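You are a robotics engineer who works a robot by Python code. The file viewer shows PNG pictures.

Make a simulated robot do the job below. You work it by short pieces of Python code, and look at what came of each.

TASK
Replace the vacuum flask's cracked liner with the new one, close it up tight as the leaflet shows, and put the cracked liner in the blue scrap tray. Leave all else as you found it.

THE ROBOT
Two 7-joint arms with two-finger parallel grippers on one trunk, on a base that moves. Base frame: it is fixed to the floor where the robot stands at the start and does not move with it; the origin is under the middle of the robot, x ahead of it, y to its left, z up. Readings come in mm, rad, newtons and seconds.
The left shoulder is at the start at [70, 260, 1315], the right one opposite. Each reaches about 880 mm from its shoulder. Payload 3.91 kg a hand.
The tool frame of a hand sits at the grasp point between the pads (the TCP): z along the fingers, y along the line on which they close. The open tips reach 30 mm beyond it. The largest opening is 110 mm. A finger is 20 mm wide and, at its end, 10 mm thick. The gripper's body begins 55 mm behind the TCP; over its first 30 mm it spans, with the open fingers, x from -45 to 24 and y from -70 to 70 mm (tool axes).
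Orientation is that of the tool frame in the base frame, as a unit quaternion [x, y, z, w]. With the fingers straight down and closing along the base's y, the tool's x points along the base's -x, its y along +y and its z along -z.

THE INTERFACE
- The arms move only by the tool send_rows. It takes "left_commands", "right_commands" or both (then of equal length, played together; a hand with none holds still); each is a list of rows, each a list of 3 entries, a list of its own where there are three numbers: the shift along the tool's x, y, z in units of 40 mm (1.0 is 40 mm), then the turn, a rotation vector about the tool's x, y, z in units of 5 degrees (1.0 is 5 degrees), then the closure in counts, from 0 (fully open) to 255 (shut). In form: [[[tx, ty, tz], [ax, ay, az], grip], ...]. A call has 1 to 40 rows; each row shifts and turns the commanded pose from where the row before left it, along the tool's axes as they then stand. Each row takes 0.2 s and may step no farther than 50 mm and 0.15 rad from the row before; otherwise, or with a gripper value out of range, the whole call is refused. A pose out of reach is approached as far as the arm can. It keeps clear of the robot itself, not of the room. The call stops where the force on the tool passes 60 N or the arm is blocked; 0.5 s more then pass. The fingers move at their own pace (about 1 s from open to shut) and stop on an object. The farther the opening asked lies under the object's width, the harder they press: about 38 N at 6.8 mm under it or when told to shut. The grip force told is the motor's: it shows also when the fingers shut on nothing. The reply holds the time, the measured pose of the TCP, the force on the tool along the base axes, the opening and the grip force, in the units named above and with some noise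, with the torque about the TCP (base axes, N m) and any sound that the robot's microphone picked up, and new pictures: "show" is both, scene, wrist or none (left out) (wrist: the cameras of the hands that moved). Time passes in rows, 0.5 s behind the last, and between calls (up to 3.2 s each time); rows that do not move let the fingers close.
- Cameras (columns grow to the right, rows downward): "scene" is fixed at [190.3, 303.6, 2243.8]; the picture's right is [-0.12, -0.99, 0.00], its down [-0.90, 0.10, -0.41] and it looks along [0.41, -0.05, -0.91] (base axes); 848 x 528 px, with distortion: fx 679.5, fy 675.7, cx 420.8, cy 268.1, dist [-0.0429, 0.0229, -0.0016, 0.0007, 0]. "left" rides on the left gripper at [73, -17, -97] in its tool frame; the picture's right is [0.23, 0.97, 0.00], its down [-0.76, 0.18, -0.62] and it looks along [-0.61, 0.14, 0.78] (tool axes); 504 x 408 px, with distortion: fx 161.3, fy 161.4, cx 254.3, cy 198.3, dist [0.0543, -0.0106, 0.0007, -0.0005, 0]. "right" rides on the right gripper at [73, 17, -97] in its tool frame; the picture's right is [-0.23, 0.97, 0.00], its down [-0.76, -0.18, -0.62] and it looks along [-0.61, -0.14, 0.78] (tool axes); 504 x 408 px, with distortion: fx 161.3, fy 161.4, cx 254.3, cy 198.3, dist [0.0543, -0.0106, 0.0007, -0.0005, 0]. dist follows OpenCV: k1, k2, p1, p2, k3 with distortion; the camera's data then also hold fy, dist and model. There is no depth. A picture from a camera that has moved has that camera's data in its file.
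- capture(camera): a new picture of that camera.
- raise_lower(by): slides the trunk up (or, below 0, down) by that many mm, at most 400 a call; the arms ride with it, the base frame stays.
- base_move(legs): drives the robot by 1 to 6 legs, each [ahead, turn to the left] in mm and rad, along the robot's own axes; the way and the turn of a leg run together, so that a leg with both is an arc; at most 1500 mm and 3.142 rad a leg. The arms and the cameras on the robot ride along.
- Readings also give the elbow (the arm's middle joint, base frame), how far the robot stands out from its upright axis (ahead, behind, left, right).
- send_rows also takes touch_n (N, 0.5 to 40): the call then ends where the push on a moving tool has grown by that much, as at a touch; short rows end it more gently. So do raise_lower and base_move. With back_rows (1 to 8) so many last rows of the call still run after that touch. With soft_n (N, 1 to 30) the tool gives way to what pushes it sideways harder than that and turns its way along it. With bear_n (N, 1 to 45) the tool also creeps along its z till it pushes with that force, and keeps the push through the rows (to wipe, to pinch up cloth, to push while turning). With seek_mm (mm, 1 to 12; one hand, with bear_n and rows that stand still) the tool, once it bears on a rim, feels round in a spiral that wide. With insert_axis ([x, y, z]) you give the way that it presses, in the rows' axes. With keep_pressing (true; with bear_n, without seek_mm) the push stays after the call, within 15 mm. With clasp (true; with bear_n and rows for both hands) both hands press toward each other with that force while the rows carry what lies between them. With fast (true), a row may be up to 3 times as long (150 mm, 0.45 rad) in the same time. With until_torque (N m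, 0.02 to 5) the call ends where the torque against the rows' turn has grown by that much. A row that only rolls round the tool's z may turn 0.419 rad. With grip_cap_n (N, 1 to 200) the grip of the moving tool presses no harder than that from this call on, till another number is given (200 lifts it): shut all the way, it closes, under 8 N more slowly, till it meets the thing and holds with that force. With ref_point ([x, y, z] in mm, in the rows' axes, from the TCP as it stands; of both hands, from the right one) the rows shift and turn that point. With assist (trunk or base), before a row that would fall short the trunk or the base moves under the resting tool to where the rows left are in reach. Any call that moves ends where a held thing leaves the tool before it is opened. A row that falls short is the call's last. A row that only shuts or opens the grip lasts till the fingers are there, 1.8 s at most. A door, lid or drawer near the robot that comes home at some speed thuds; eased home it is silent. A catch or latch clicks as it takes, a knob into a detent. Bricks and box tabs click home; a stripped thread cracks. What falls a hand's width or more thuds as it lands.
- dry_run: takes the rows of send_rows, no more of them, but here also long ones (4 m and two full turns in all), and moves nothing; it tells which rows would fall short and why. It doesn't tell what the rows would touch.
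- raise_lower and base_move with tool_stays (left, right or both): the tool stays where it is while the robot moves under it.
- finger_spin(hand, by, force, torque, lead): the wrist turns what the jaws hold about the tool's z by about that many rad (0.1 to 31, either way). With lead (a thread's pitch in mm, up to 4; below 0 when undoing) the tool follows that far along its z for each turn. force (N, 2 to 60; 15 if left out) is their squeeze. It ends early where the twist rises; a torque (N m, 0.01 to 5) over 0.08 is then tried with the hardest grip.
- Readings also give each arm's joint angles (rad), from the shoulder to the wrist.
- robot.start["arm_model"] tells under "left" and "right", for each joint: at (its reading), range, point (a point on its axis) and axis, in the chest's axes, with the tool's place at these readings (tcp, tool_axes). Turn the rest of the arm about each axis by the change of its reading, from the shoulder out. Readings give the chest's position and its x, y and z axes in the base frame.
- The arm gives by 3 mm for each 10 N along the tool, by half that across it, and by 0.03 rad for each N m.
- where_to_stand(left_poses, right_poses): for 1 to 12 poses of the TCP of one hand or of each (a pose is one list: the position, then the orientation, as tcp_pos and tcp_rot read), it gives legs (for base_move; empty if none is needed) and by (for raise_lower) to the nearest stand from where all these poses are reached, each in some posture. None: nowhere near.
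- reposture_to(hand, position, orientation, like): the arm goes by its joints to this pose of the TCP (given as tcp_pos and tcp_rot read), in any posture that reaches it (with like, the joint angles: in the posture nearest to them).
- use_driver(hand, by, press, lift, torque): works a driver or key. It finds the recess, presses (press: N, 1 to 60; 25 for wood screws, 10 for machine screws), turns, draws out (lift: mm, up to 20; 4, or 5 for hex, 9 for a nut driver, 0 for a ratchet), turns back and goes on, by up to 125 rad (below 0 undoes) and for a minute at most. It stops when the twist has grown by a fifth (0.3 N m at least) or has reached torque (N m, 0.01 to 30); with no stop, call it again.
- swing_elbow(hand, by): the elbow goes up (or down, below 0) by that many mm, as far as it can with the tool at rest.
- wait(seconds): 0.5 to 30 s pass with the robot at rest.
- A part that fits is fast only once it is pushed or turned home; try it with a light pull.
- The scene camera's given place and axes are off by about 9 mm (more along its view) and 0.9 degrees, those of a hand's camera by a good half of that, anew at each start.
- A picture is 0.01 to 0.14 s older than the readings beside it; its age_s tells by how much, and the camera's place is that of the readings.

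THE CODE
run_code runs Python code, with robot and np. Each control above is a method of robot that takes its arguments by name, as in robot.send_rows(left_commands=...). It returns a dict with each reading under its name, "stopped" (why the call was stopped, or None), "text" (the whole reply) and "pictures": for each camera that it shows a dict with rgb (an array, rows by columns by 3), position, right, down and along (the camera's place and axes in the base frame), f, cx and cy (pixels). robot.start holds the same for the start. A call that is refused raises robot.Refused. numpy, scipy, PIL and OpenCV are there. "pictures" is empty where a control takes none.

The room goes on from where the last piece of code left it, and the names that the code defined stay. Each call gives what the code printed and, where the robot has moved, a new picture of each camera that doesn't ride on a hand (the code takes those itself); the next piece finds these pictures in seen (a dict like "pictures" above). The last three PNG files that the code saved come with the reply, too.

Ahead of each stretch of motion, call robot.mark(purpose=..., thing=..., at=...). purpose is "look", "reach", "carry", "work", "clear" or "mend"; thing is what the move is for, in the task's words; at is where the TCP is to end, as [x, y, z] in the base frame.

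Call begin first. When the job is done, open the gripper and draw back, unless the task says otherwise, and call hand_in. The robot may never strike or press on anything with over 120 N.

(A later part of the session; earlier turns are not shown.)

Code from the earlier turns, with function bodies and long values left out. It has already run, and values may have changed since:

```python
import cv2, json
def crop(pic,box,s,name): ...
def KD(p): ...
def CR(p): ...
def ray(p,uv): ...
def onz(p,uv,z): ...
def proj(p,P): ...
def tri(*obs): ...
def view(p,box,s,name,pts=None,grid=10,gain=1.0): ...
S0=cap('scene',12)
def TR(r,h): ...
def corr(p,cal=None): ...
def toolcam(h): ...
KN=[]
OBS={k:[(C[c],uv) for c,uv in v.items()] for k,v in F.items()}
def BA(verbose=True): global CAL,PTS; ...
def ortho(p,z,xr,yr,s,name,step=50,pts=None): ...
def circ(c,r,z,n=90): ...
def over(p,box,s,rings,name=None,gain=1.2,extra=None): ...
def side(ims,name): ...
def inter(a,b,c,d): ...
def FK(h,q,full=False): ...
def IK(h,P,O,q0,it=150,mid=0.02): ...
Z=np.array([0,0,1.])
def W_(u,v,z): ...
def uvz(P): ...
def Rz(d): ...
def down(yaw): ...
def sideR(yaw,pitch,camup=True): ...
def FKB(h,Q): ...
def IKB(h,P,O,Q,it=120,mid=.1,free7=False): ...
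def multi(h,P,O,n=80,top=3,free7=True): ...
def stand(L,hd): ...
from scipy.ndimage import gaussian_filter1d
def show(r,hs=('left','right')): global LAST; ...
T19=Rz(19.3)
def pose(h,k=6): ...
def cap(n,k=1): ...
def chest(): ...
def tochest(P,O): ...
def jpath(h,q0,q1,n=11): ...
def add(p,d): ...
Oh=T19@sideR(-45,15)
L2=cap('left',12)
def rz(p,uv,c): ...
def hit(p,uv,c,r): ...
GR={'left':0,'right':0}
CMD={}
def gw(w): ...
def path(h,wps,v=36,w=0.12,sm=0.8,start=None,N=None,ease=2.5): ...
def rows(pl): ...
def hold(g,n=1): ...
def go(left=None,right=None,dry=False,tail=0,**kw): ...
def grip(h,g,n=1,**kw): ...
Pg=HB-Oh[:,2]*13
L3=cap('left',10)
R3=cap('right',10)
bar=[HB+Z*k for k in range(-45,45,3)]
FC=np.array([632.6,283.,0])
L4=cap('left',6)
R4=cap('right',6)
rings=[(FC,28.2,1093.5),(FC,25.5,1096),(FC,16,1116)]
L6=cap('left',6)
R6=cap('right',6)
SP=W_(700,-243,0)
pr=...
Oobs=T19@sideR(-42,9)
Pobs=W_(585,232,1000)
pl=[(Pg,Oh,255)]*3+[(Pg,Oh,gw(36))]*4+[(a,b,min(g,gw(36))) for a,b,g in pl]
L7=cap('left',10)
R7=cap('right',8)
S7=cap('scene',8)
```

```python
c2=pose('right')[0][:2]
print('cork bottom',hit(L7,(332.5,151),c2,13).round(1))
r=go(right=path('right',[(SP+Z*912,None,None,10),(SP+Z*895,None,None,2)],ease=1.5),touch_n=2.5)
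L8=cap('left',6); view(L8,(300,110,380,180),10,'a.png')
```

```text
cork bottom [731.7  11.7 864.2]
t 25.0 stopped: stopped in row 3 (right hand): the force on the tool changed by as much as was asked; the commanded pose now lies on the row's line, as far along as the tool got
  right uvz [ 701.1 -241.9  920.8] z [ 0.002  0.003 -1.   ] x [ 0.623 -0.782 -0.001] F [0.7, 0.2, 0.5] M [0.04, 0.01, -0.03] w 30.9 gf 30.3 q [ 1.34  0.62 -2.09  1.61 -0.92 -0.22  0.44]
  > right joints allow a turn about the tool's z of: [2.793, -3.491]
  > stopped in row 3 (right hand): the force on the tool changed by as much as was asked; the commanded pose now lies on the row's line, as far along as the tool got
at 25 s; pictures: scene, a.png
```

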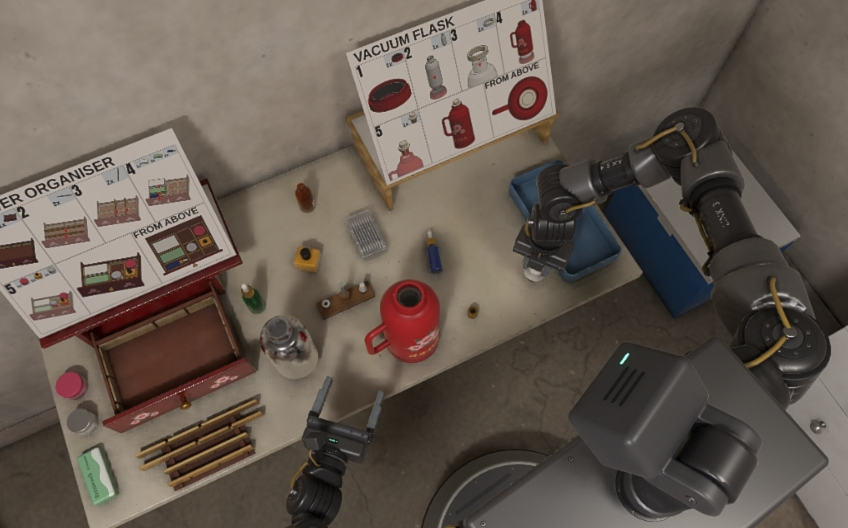

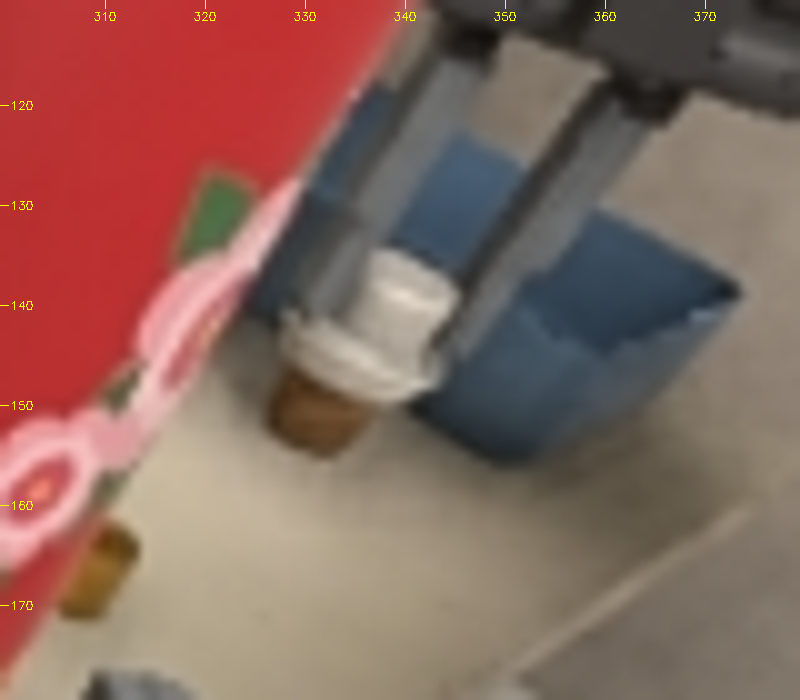

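```python
def step(h,d,n,g=None,rot=None,**kw):
    P,O=CMD.get(h) or pose(h,6); g=GR[h] if g is None else g
    rs=[[(O.T@np.array(d,float)/n/40).tolist(),[0,0,0] if rot is None else (O.T@np.array(rot,float)/n/5).tolist(),int(g)] for i in range(n)]
    r=robot.send_rows(**{h+'_commands':rs},**kw); CMD.pop(h,None); GR[h]=g; return show(r,[h])
r=step('right',[0,0,-8],8,touch_n=3)
```

```text
t 26.1 stopped: stopped in row 3 (right hand): the force on the tool changed by as much as was asked; the commanded pose now lies on the row's line, as far along as the tool got
  right uvz [ 701.  -242.   920.8] z [ 0.002  0.003 -1.   ] x [ 0.623 -0.782 -0.001] F [0.4, 0.4, -0.5] M [-0.04, -0.01, -0.03] w 30.9 gf 29.9 q [ 1.34  0.62 -2.09  1.61 -0.92 -0.22  0.44]
  > right joints allow a turn about the tool's z of: [2.793, -3.491]
  > stopped in row 3 (right hand): the force on the tool changed by as much as was asked; the commanded pose now lies on the row's line, as far along as the tool got
at 26 s; pictures: scene
```

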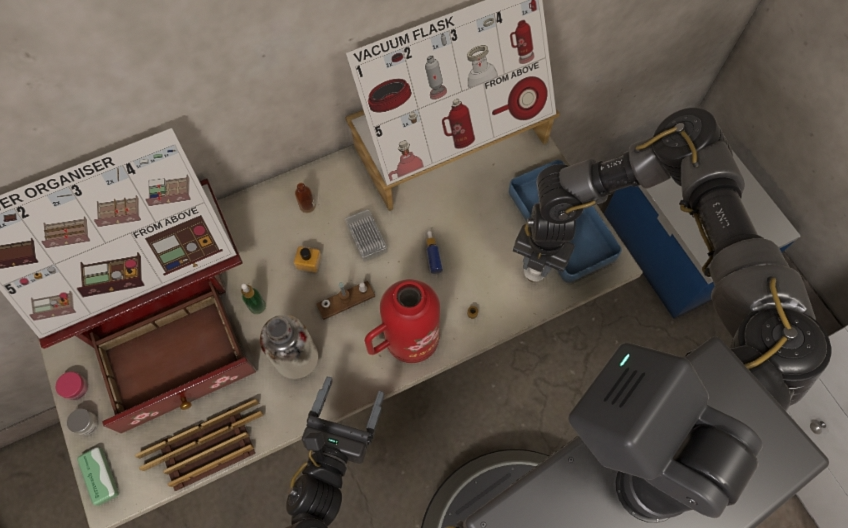

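```python
STOP=pose('right',10); print(STOP[0])
robot.mark(purpose='clear',thing="flask's stopper",at=(STOP[0]+Z*50).round().tolist())
grip('right',gw(48))
FC=np.array([632.8,282.6,0])
robot.mark(purpose='reach',thing="flask's shell",at=[633,283,1142])
pr=path('right',[(STOP[0]+Z*50,down(-212),gw(48),22),(W_(698,-200,1130),down(-245),gw(60)),(W_(692,-40,1175),down(-285),gw(74)),(FC+Z*1165,down(-310),gw(74)),(FC+Z*1142,down(-312),gw(74),15)],w=.14)
go(right=pr,dry=True); r=go(right=pr)
L9=cap('left',10);R9=cap('right',12)
rings=[(FC,57,846),(FC,57,867),(FC,57.3,1037),(FC,37,1068),(FC,28.2,1093.5),(FC,23,1093.5)]
side([over(L9,(230,0,390,210),4.5,rings),over(R9,(180,80,330,230),6,rings)],'a.png')
```

```text
[741.38604135   2.76732347 920.31236503]
t 26.6 stopped: None
  right uvz [ 701.2 -242.1  920.6] z [ 0.002  0.003 -1.   ] x [ 0.623 -0.782 -0.001] F [-0.2, -0.1, -1.0] M [0.02, 0.03, -0.01] w 47.1 gf 0.1 q [ 1.34  0.62 -2.09  1.61 -0.92 -0.22  0.44]
  > right joints allow a turn about the tool's z of: [2.793, -3.491]
19 rows; every row is in reach
t 30.9 stopped: None
  right uvz [ 689.3   59.3 1140.5] z [ 0.002  0.    -1.   ] x [-0.875 -0.485 -0.002] F [0.2, 0.0, -0.4] M [-0.02, 0.02, 0.0] w 73.2 gf 0.0 q [ 1.74 -0.04 -1.9   1.51 -1.24  0.18  2.76]
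  > right joints allow a turn about the tool's z of: [0.175, -6.109]
   err right [-1.3  1.7 -1.5] [ 0.01 -0.11  0.31]
at 31 s; pictures: scene, a.png
```

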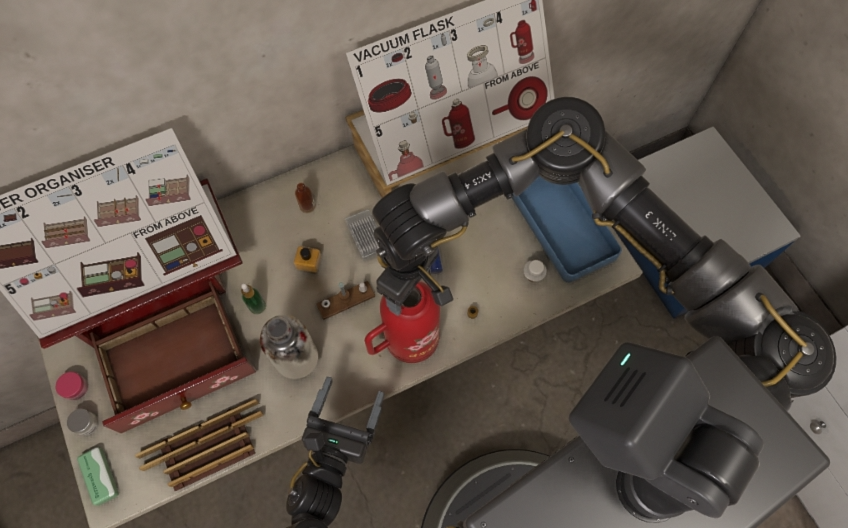

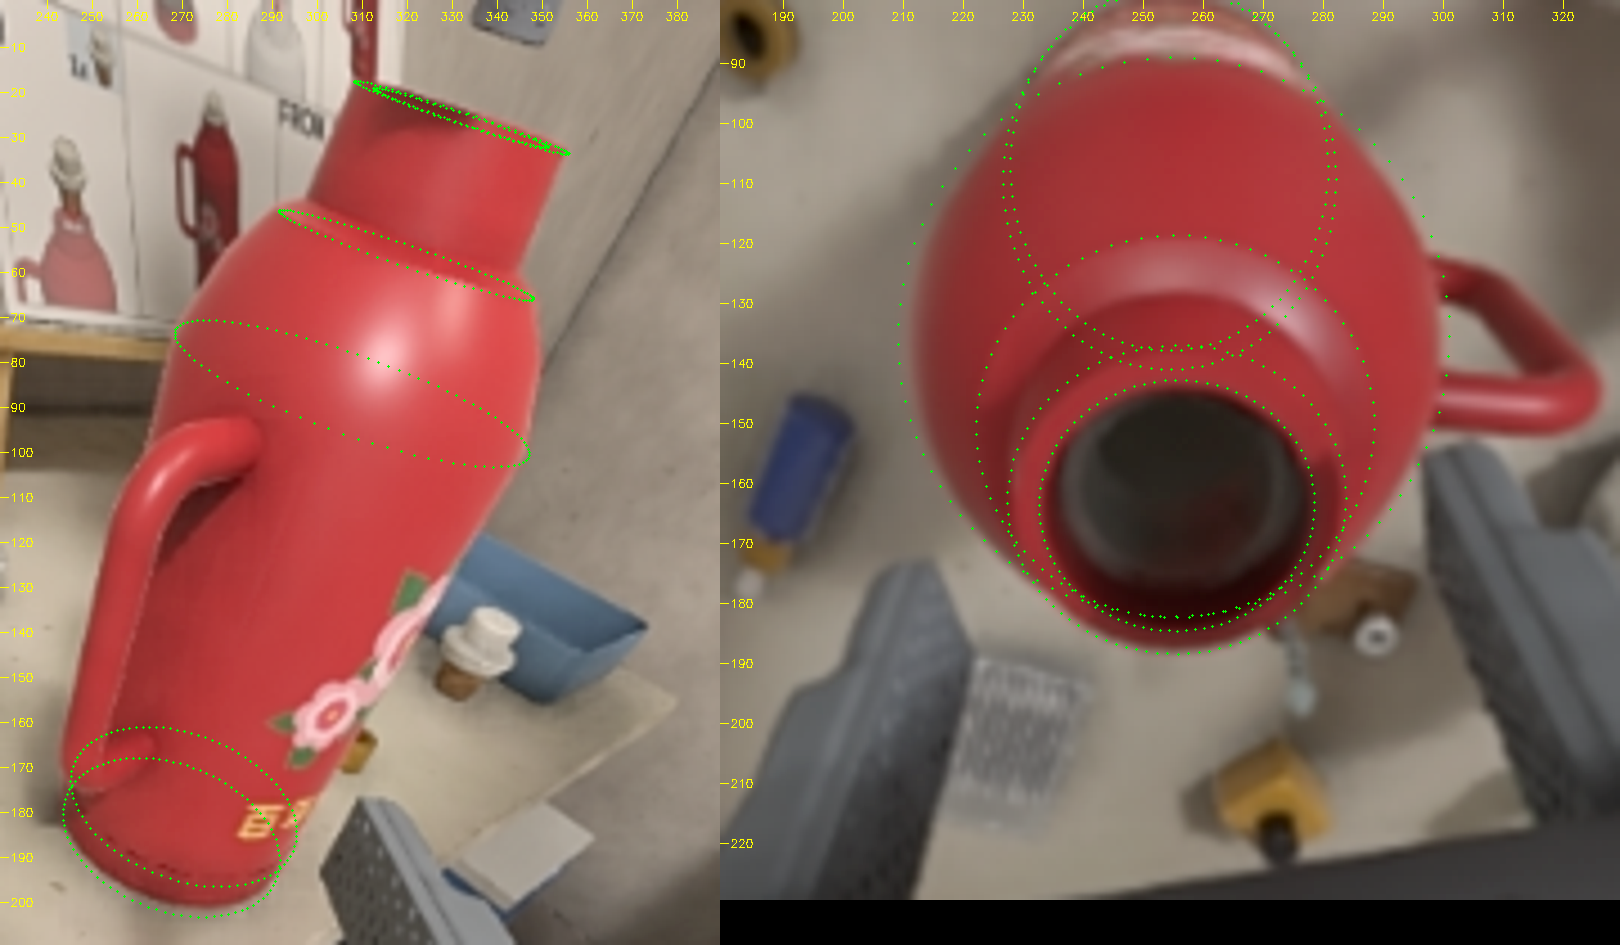

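```python
CMD.pop('right',None)
r=go(right=path('right',[(FC+Z*1103.5,down(-312),gw(70))],v=12))
grip('right',255,grip_cap_n=200)
R10=cap('right',8);L10=cap('left',8)
side([over(L10,(230,0,390,210),4.5,rings),over(R10,(180,80,330,230),6,rings)],'a.png')
```

```text
t 32.4 stopped: None
  right uvz [ 692.6   58.  1104.7] z [-0.004 -0.    -1.   ] x [-0.88  -0.475  0.004] F [-0.2, 0.0, -0.4] M [0.01, 0.0, 0.02] w 70.4 gf 0.1 q [ 1.67 -0.05 -1.93  1.47 -1.22  0.14  2.74]
  > right joints allow a turn about the tool's z of: [0.349, -6.109]
   err right [2.  0.5 1.2] [-0.02  0.23 -0.35]
t 33.6 stopped: None
  right uvz [ 690.3   57.6 1105.4] z [ 0.002  0.    -1.   ] x [-0.88  -0.475 -0.002] F [-1.6, 0.5, -0.3] M [0.04, 0.07, -0.01] w 59.6 gf 37.7 q [ 1.67 -0.05 -1.93  1.47 -1.22  0.13  2.75]
  > right joints allow a turn about the tool's z of: [0.349, -6.109]
at 34 s; pictures: scene, a.png
```

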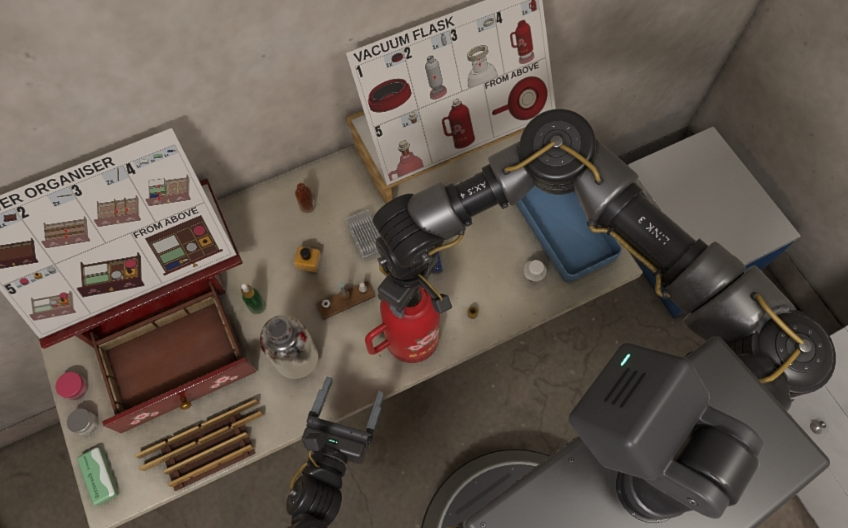

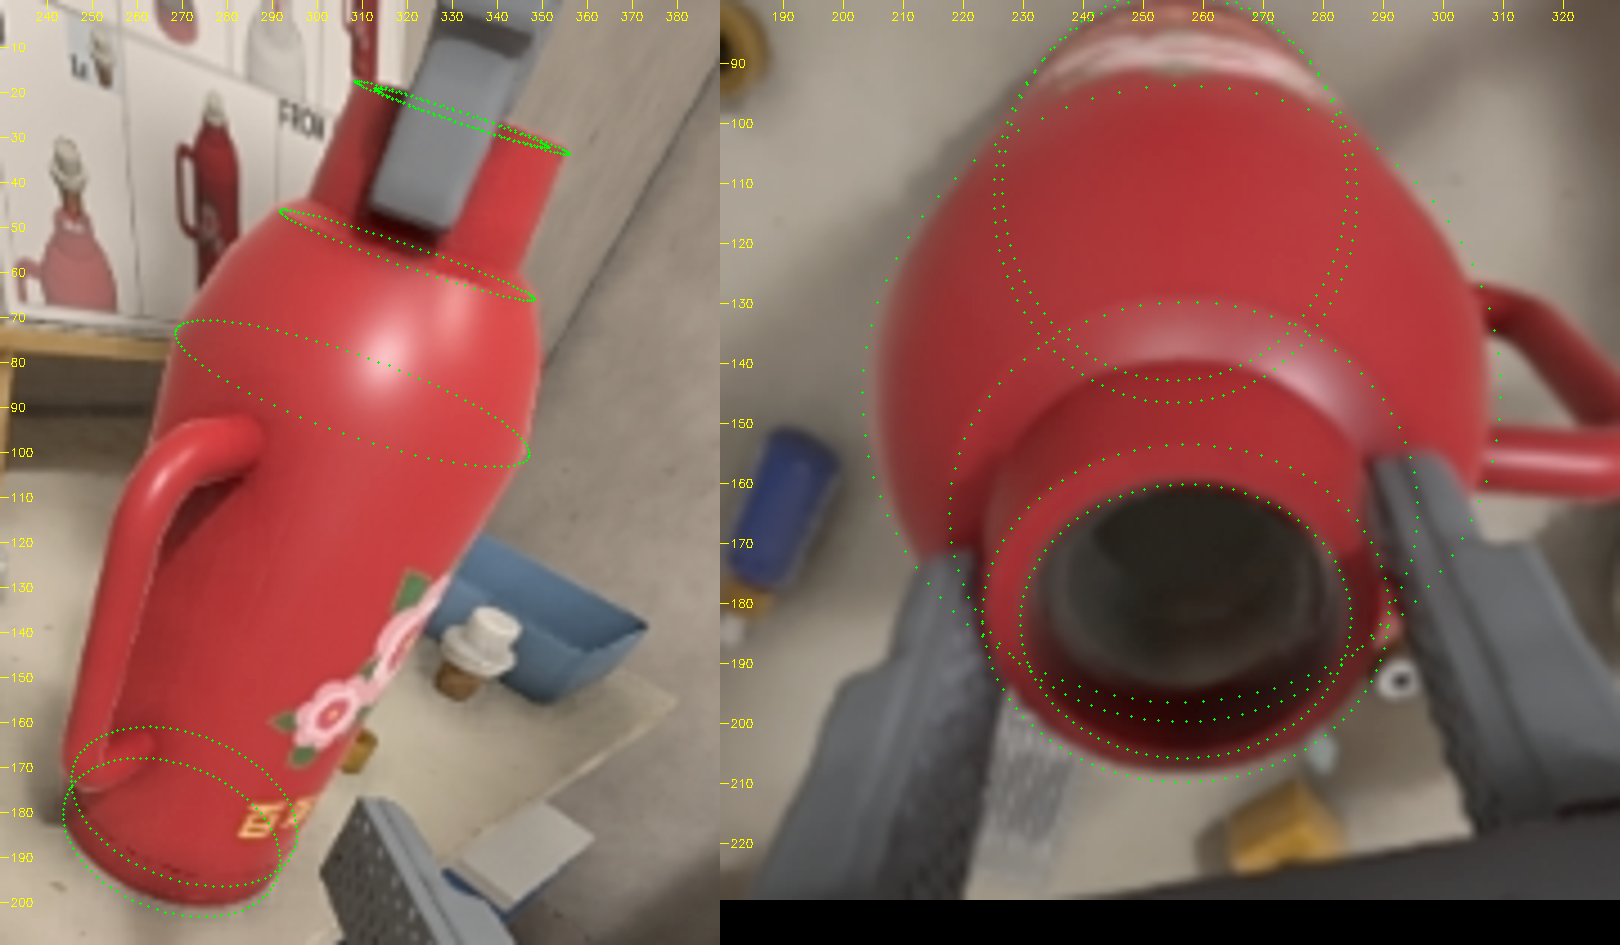

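```python
def roll(degs,g=255): return [[[0,0,0],[0,0,-d/5],g] for d in degs]   # + = anticlockwise from above
def yawof(O): return np.degrees(np.arctan2(-O[1,0],-O[0,0]))
robot.mark(purpose='work',thing="flask's shell (unscrew)",at=[633,283,1104])
r=show(robot.send_rows(right_commands=hold(255,4)+roll([2,3,4,5,5,5,5]),bear_n=28,keep_pressing=True,until_torque=2.5),['right']); CMD.pop('right',None)
P,O=pose('right',20); print(P.round(2),yawof(O))
R11=cap('right',8);L11=cap('left',8)
side([view(L11,(230,0,390,210),4.5,None),view(R11,(180,80,330,230),6,None)],'a.png')
```

```text
t 36.4 stopped: None
  right uvz [ 690.7   57.7 1105.2] z [ 0.009  0.005 -1.   ] x [-0.555 -0.832 -0.009] F [-0.7, 0.3, 27.7] M [-0.02, 0.15, -0.48] w 59.6 gf 38.1 q [ 1.7  -0.06 -1.99  1.48 -1.16  0.16  2.28]
  > right joints allow a turn about the tool's z of: [0.873, -5.585]
[ 632.92  283.83 1105.4 ] 75.49526847618434
at 36 s; pictures: scene, a.png
```

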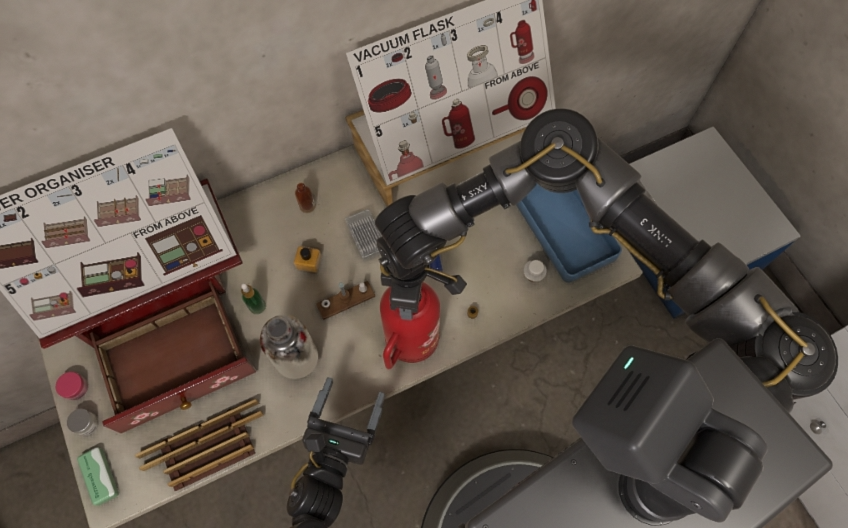

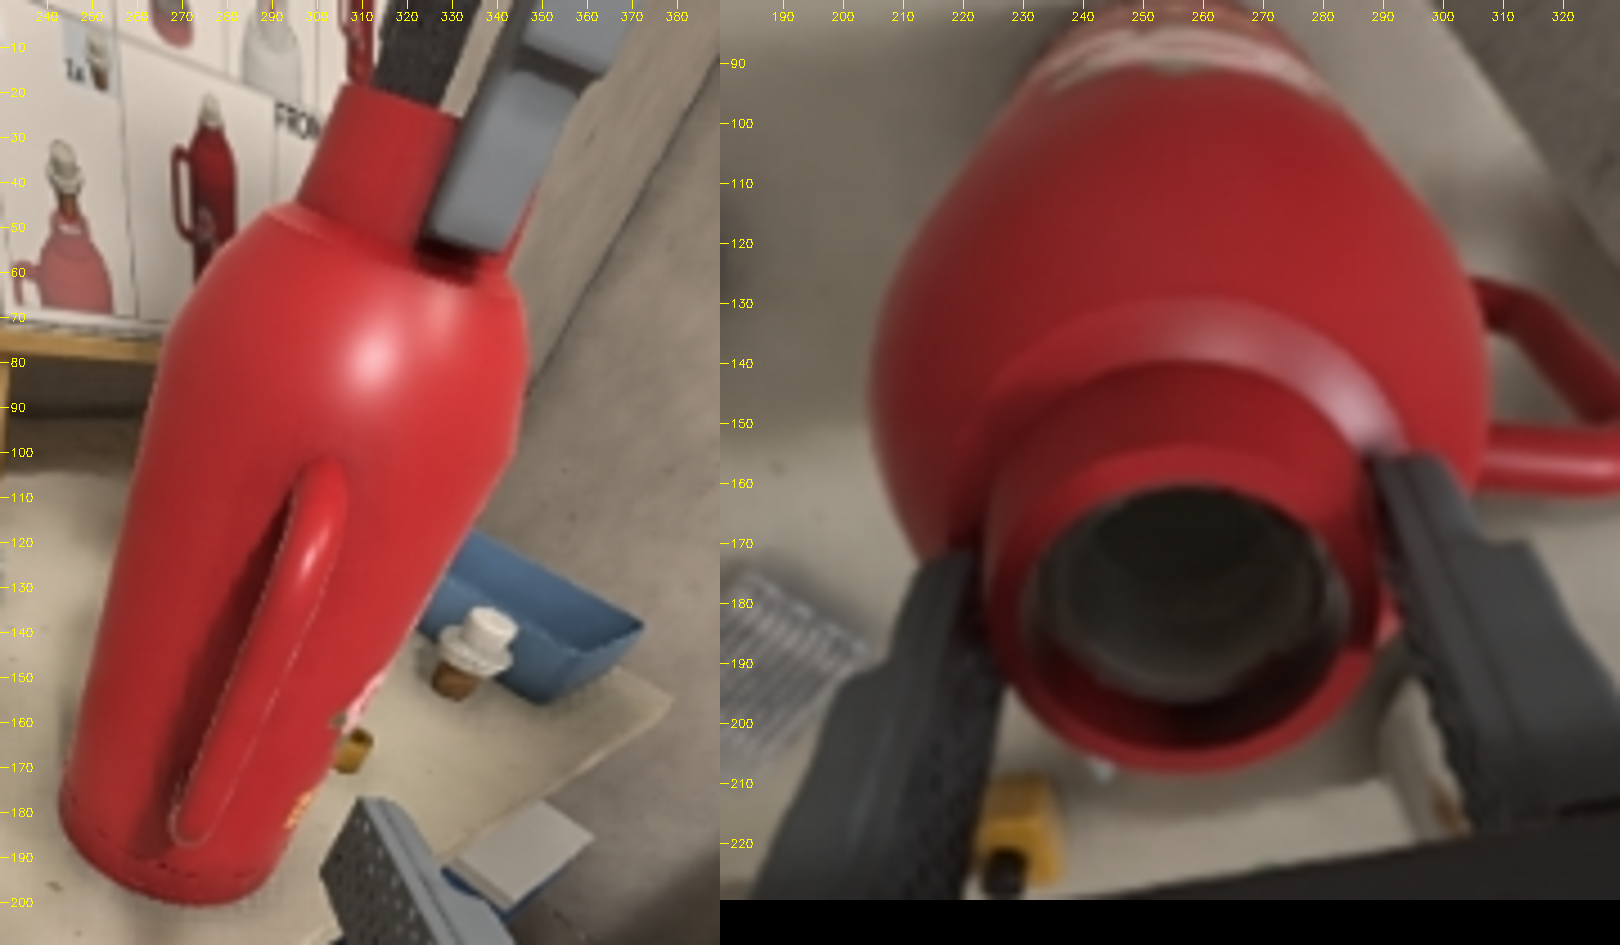

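```python
r=show(robot.send_rows(right_commands=hold(255,2)+roll([4,7,9,10,10,10,10]),bear_n=38,keep_pressing=True,until_torque=2.5),['right'])
P,O=pose('right',20); print(P.round(2),yawof(O))
R12=cap('right',8);L12=cap('left',12)
side([view(L10,(235,155,310,210),10,None,gain=1.4),view(L12,(235,155,310,210),10,None,gain=1.4)],'a.png')
side([view(R11,(210,140,310,220),7,None,gain=1.8),view(R12,(210,140,310,220),7,None,gain=1.8)],'b.png')
```

```text
t 38.6 stopped: None
  right uvz [ 689.8   59.8 1101.9] z [ 0.004 -0.001 -1.   ] x [ 0.437 -0.9    0.003] F [-2.5, -0.1, 36.5] M [-0.22, 0.23, -0.68] w 61.0 gf 38.6 q [ 1.77 -0.1  -2.13  1.49 -1.01  0.23  1.3 ]
  > right joints allow a turn about the tool's z of: [1.92, -4.538]
[ 633.54  283.99 1101.24] 135.1274145785064
at 39 s; pictures: scene, a.png, b.png
```

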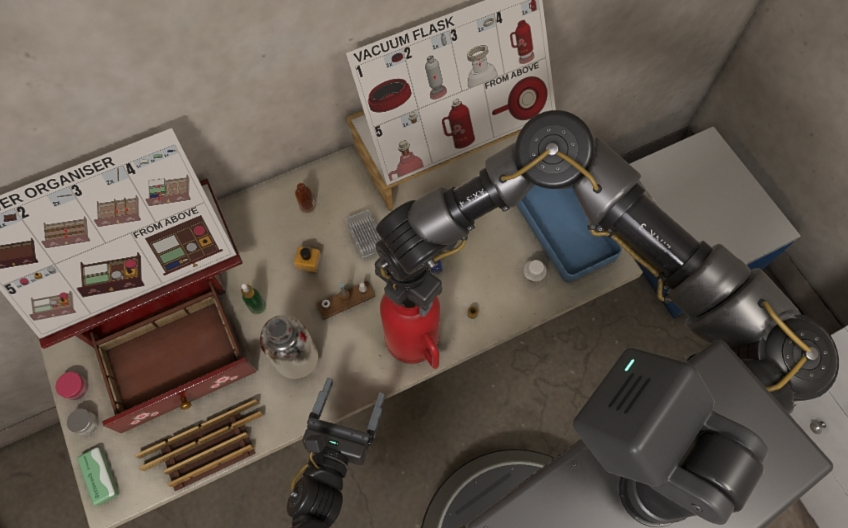

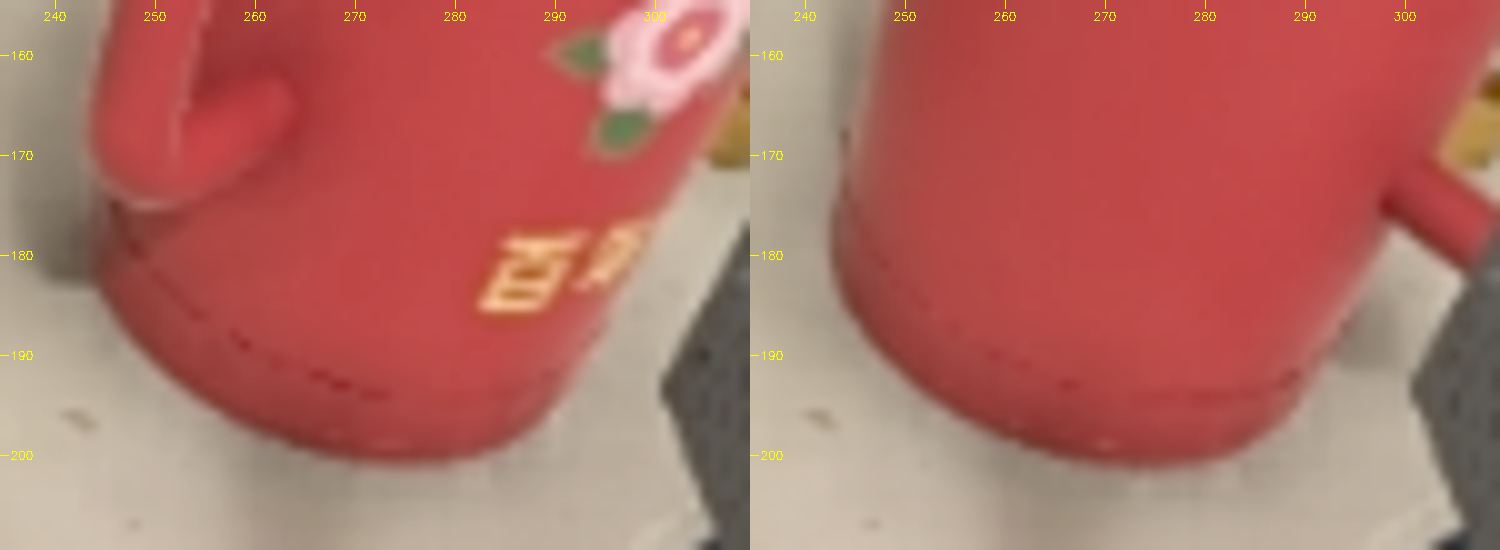

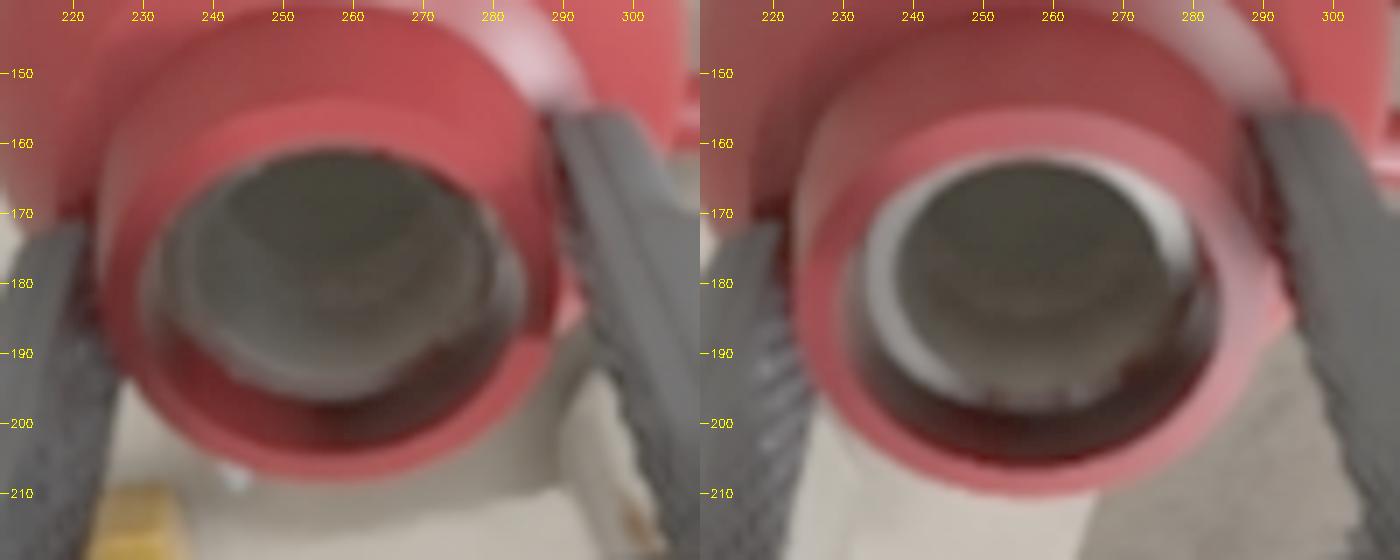

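```python
view(L9,(130,50,400,215),5.5,'a.png')
view(R9,(100,30,400,230),5,'b.png')
view(R3,(100,0,400,230),5,'c.png')
```

```text
at 39 s; pictures: a.png, b.png, c.png
```

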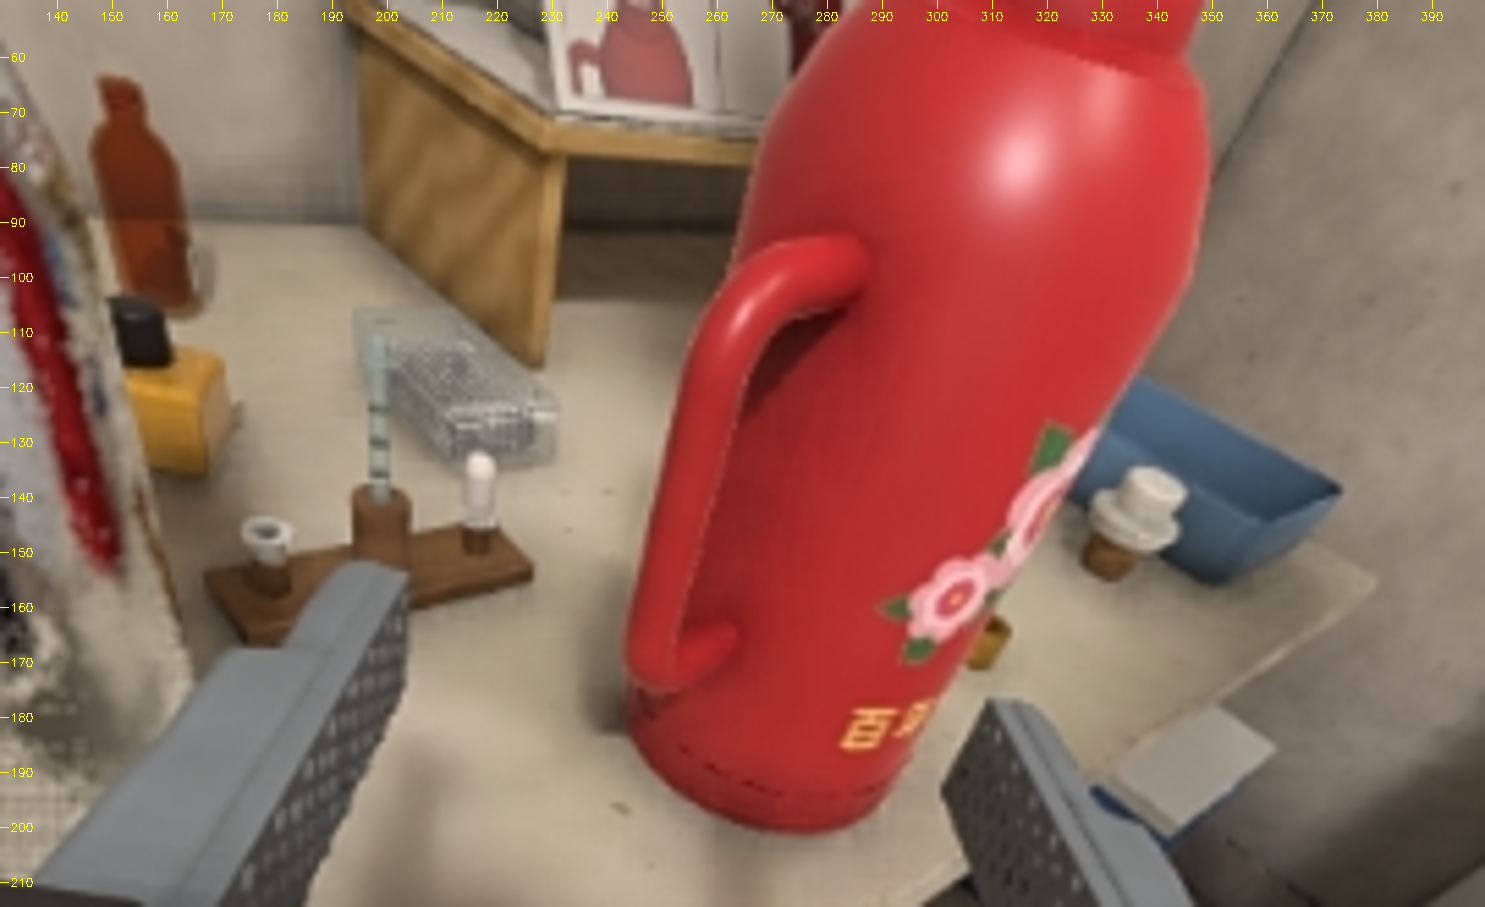

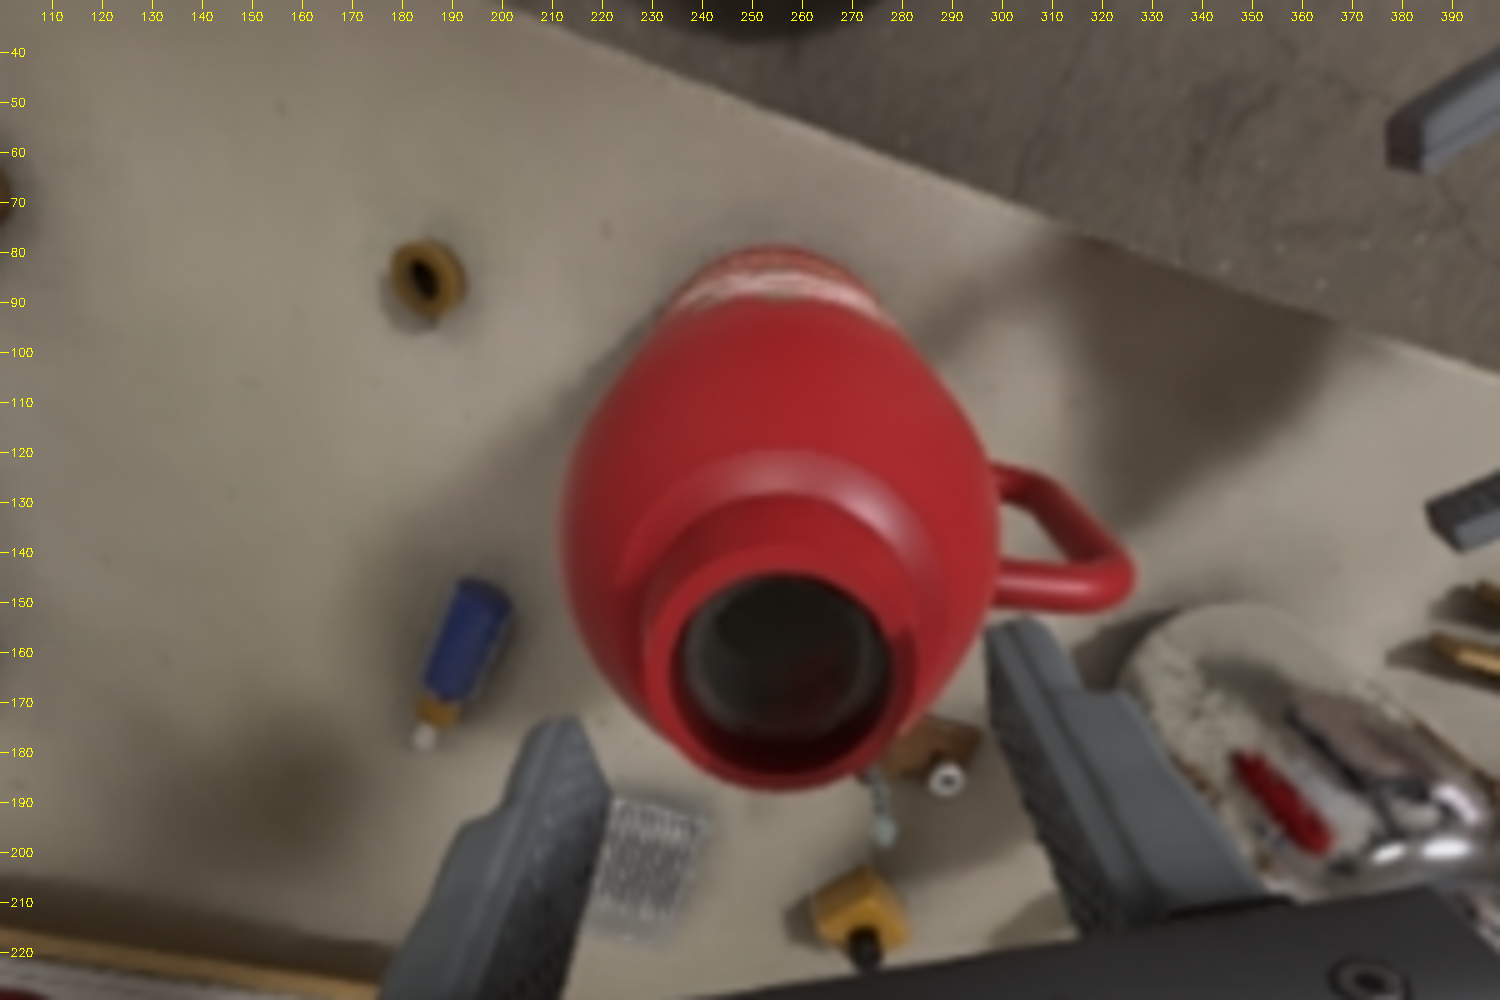

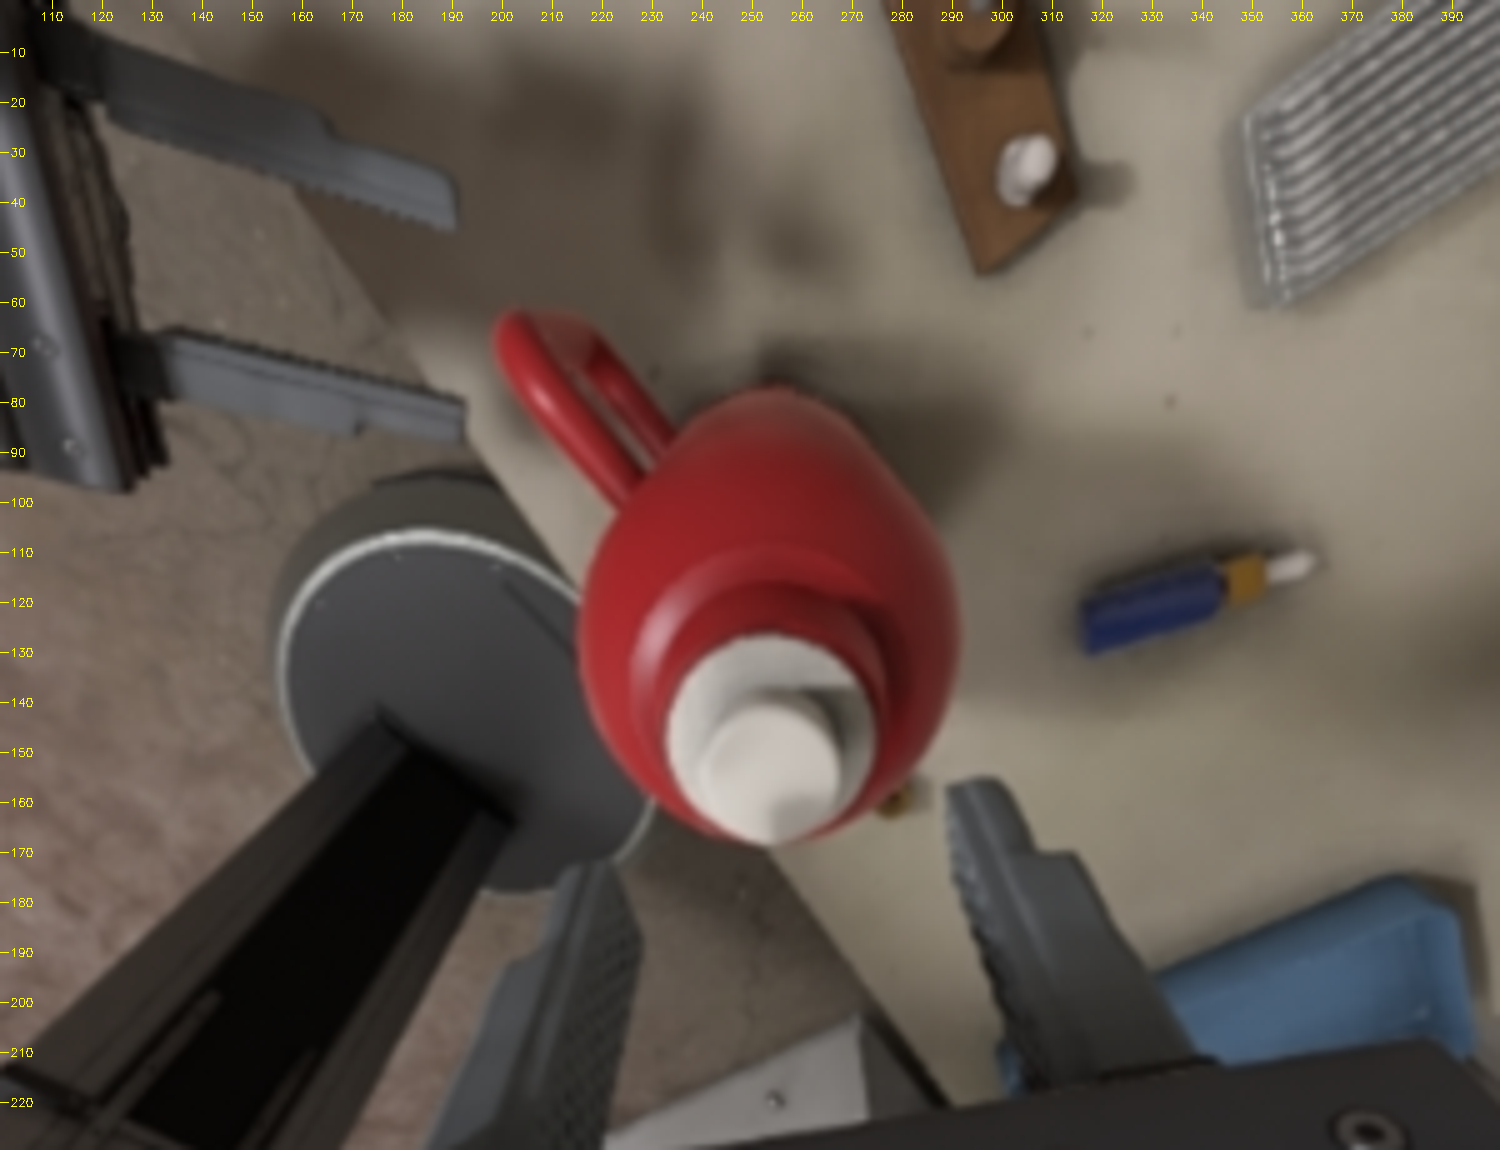

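```python
add(L9,dict(whitenut=(178.2,146.2),woodc2=(226.5,153),leg1=(227.7,116.5),traycorner=(373.3,138.5),tabcorner=(380,155.3),speck=(242.2,196.3),sp2=(233,149.5),sp3=(240.3,139),sp4=(232.3,138.8),brown=(150.7,64.3),stoptop=(339.3,137.3)))
add(R9,dict(whitenut=(288.8,185.5),gold=(184.5,85.3),dropper=(276.3,195.8),bluetip=(184.3,177.5),yellowcap=(273,220.3),sp5=(220.8,75.5)))
add(R3,dict(woodc2=(295.7,54.5),sp2=(317.3,66),sp3=(333.7,80),sp4=(335,65.7),bluetip=(362,112),speck=(230.7,74)))
add(S0,dict(sp2=(385.8,277),sp3=(398.5,261),sp4=(388,261.8),sp5=(453.5,338.3)))
add(L3,dict(whitenut=(161.8,153.2),woodc2=(222,154.5),woodc1=(161,177),leg1=(220.7,104),traycorner=(387.7,125.5),tabcorner=(393.2,144),sp3=(242.7,134),sp4=(233.5,133.8),sp2=(232.2,146.2),speck=(243,212)))
OBS['sp2']=[o for o in OBS['sp2'] if o[0] is not L9]+[(L9,(233,145.8))]
for P,uv in zip([[10,-30,30],[-10,-30,30],[10,30,30]],[(221.8,172.2),(228,187.5),(288.8,157)]): KN.append((toolcam('right'),np.array(P,float),uv,0.8))
BA()
def edge(p,a,b,ch=None):
    n=int(np.linalg.norm(np.subtract(b,a))*10); t=np.linspace(0,1,n); uv=np.outer(1-t,a)+np.outer(t,b)
    im=(p['rgb']/255.)**2.2 if ch=='lin' else p['rgb']/255.
    f=cv2.remap(im[...,1].astype(np.float32),uv[None,:,0].astype(np.float32),uv[None,:,1].astype(np.float32),cv2.INTER_CUBIC)[0]
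    g=np.abs(np.gradient(gaussian_filter1d(f,4))); i=np.argmax(g); w=np.clip(g-0.5*g[i],0,None); w[np.abs(np.arange(n)-i)>25]=0
    return (uv*w[:,None]).sum(0)/w.sum()
def sil(p,c,r,z,sg,half=4):
    q=corr(p); d=c[:2]-q['position'][:2]; D=np.linalg.norm(d); d/=D; nn=np.array([-d[1],d[0]])*sg
    s=r/D; dirn=nn*np.sqrt(1-s*s)-d*s
    a=proj(q,[*(c[:2]+dirn*r),z])[0]; b=proj(q,[*(c[:2]+dirn*(r+1)),z])[0]; tz=proj(q,[*(c[:2]+dirn*r),z+1])[0]-a
    tz/=np.linalg.norm(tz); e=np.array([-tz[1],tz[0]])
    return edge(p,a-e*half,a+e*half)
FC=np.array([633.,283,0])
for nm,p in(('L9',L9),('L10',L10),('L12',L12),('L2',L2)):
    print(nm)
    for z in(856,862,875,890,930,960,990,1020):
        a=[rz(p,sil(p,FC,56,z,sg),FC[:2])[0] for sg in(1,-1)]; print('  ',z,np.round(a,1),round(sum(a),1))
```

```text
scene [-1.   -0.47  0.35  1.9   3.81  5.2 ] [0.16 0.14 0.15 3.56 3.86 2.72]
left [-0.13  0.2   0.1  -2.11 -0.69  4.06] [0.13 0.08 0.13 0.5  0.61 0.82]
right [-0.66  0.26  0.23 -2.86  0.96 -5.18] [0.1  0.12 0.13 0.65 0.51 1.03]
gold [671.5 147.7 863.8] [2.1 1.6 5.3] [0.3, 0.8, 1.1, 0.3, 0.9]
whitenut [719.  457.4 883.8] [1.6 0.7 1.7] [0.2, 0.3, 0.9, 0.2, 0.6, 0.8, 0.8, 0.2]
greentip [741.6 610.2 970. ] [2.2 1.7 2.6] [0.3, 0.2, 0.0, 1.0]
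linermouth [ 609.   526.7 1072. ] [2.1 0.9 2.5] [0.1, 0.2, 0.2]
yellowcap [835.4 493.2 901.2] [2.5 1.3 2.8] [0.5, 0.3, 0.9, 0.5, 0.5, 0.8]
dropper [733.  417.2 943.7] [1.7 0.8 2.6] [0.3, 0.8, 0.5, 1.2, 2.2, 1.0]
bluetip [873.8 216.8 859.2] [3.2 1.4 4.8] [0.3, 0.2, 0.6, 0.7, 1.7]
woodc1 [694.7 467.3 855.4] [2.7 1.2 3.8] [0.5, 0.6, 0.3, 0.6]
woodc2 [734.  354.  858.3] [1.5 0.9 1.9] [0.6, 0.4, 0.9, 0.3, 0.6, 0.8, 0.1]
flower [585.3 257.9 974.7] [1.5 1.2 2.4] [0.8, 0.8, 0.6]
flower2 [577.3 281.3 953.9] [1.4 1.1 2.6] [0.6, 0.4, 0.3]
pink [ 605.7 1001.8  873.5] [3.1 4.1 6. ] [0.1, 0.4, 0.3]
knob [528.2 748.6 897.5] [1.9 2.3 4.3] [0.2, 0.2, 0.5, 0.4]
dflower [515.6 832.8 903.2] [2.8 3.7 6.7] [0.4, 0.4, 0.5]
dcorner [503.2 897.4 935.8] [2.3 3.5 5. ] [0.2, 0.2, 0.6]
dcorner2 [496.  892.3 860.4] [2.6 4.1 6.9] [0.3, 0.1, 0.8]
slat1 [443.6 855.6 869.6] [2.2 3.8 6.6] [0.2, 0.2, 0.3]
slat2 [417.9 846.1 871.7] [2.1 3.7 6.6] [0.1, 0.6, 0.6]
slatnotch [467.2 795.1 871.5] [2.6 3.5 7.5] [0.4, 0.2, 1.0]
soap [451.8 968.4 878.6] [2.2 3.8 5.2] [0.1, 0.2, 0.6]
rack [372.2 785.6 845.6] [1.8 3.8 8.1] [0.3, 0.2, 0.5]
traycorner [ 761.5 -189.3  891.9] [1.9 2.5 2.3] [0.2, 0.7, 0.4, 0.1, 0.5]
traycorner2 [713.6 -65.4 905.8] [ 6.   3.8 12. ] [0.0, 0.0]
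dflower2 [571.5 673.7 902.2] [2.8 2.6 4.5] [0.4, 0.7, 0.9]
leg1 [949.2 296.6 850.3] [3.1 1.6 2.6] [0.3, 1.1, 0.3, 0.6, 0.5, 0.9]
lfbl [941.3 301.  972.7] [2.7 2.4 2.2] [0.3, 1.0, 2.0]
tabcorner [ 724.7 -244.2  844.5] [2.  2.9 2.7] [0.4, 0.4, 0.3, 0.3]
speck [601.  354.9 848.9] [1.1 0.8 2.1] [0.1, 0.3, 0.7, 0.9, 0.5, 0.2]
brown [979.9 489.2 943.6] [2.8 1.3 1.7] [0.1, 0.5, 0.7, 0.7]
sp2 [778.3 324.1 848.1] [2.2 1.1 5.2] [0.2, 0.2, 3.8, 1.1]
sp3 [812.5 292.2 850.4] [1.9 1.2 2.8] [0.7, 0.2, 0.3, 5.2]
sp4 [813.1 315.8 850.6] [1.9 1.1 2.5] [0.7, 0.3, 0.4, 5.3]
sp5 [621.5 194.7 840.5] [ 2.5  1.6 11.7] [0.2, 0.3]
[0.4, 0.3, 1.1, 1.0, 0.5, 1.0, 1.0, 0.9, 0.3, 0.8, 1.5, 1.4, 1.2]
L9
   856 [58.  55.9] 113.9
   862 [58.9 56.2] 115.2
   875 [62.5 56.5] 119.1
   890 [62.8 54.9] 117.7
   930 [62.4 51.2] 113.5
   960 [62.2 50.3] 112.4
   990 [61.1 56.9] 118.0
   1020 [57.  54.9] 111.9
L10
   856 [52.5 55.9] 108.4
   862 [57.9 56. ] 113.8
   875 [62.3 56. ] 118.3
   890 [62.8 50.6] 113.3
   930 [62.3 51.3] 113.6
   960 [62.  50.2] 112.2
   990 [61. 57.] 117.9
   1020 [56.7 54.7] 111.4
L12
   856 [58.9 56.1] 115.0
   862 [59.5 56.7] 116.2
   875 [57.  53.2] 110.2
   890 [56.9 54.8] 111.7
   930 [57.9 55.3] 113.2
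   960 [57.7 55.8] 113.5
   990 [57.5 54.4] 111.9
   1020 [57.9 51.1] 109.0
L2
   856 [59.2 56.5] 115.7
   862 [59.3 56.8] 116.1
   875 [60.3 56.1] 116.4
   890 [59.6 49.5] 109.1
   930 [60.4 51.2] 111.6
   960 [60.3 51. ] 111.3
   990 [57.3 56.4] 113.7
   1020 [55.2 55. ] 110.3
at 39 s; pictures: none, as the robot has not moved
```

```python
S=corr(S0)
print('edge',[uvz(onz(S,uv,849.5)) for uv in((385,395.5),(499,339.8),(276,446))],[uvz(onz(corr(R9),uv,849.5)) for uv in((255,53.3),(310,73.5))])
print('seam',hit(L10,(268,193.3),FC[:2],56.5).round(1),'bottom',hit(L10,(272,200.4),FC[:2],57.5).round(1), uvz(FC))
Ob=T19@sideR(0,11)
uc,vc=691.3,58.5
robot.mark(purpose='reach',thing="flask's base",at=W_(605,vc,876).round().tolist())
pl=path('left',[(W_(530,170,945),T19@sideR(-20,10),0),(W_(528,70,895),Ob,0),(W_(560,vc,882),Ob,0,25),(W_(605,vc,876),Ob,0,20)],v=32)
go(left=pl,dry=True); r=go(left=pl); show(r,['right'])
L13=cap('left',12)
FC=W_(uc,vc,0)
over(L13,(120,0,400,240),5,[(FC,57.5,849.5),(FC,57.5,868),(FC,56,920)],'a.png')
```

```text
edge [array([600.3, 162.8, 849.5]), array([ 602.5, -105.9,  849.5]), array([602.8, 403.9, 849.5])] [array([602.8,  34. , 849.5]), array([601.2, 141.7, 849.5])]
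seam [584.6 312.2 870.6] bottom [578.3 300.6 854.5] [691.   57.9   0. ]
13 rows; every row is in reach
t 42.4 stopped: None
  left uvz [605.2  57.9 873.5] z [ 0.982  0.004 -0.189] x [0.189 0.007 0.982] F [0.2, 0.2, -0.1] M [-0.04, 0.04, -0.03] w 109.9 gf 0.1 q [-0.08 -0.03 -0.96  1.24  0.82  0.11 -2.93]
  > left joints allow a turn about the tool's z of: [0.524, -1.222]
   err left [ 0.2 -0.6 -2.5] [-0.34 -0.08  0.27]
t 42.4 stopped: None
  right uvz [ 689.8   59.6 1101.9] z [ 0.004 -0.001 -1.   ] x [ 0.449 -0.894  0.003] F [-1.3, 0.6, 37.9] M [-0.19, 0.23, -0.28] w 61.0 gf 37.2 q [ 1.77 -0.1  -2.13  1.5  -1.01  0.24  1.29]
  > left joints allow a turn about the tool's z of: [0.524, -1.222]
at 42 s; pictures: scene, a.png
```

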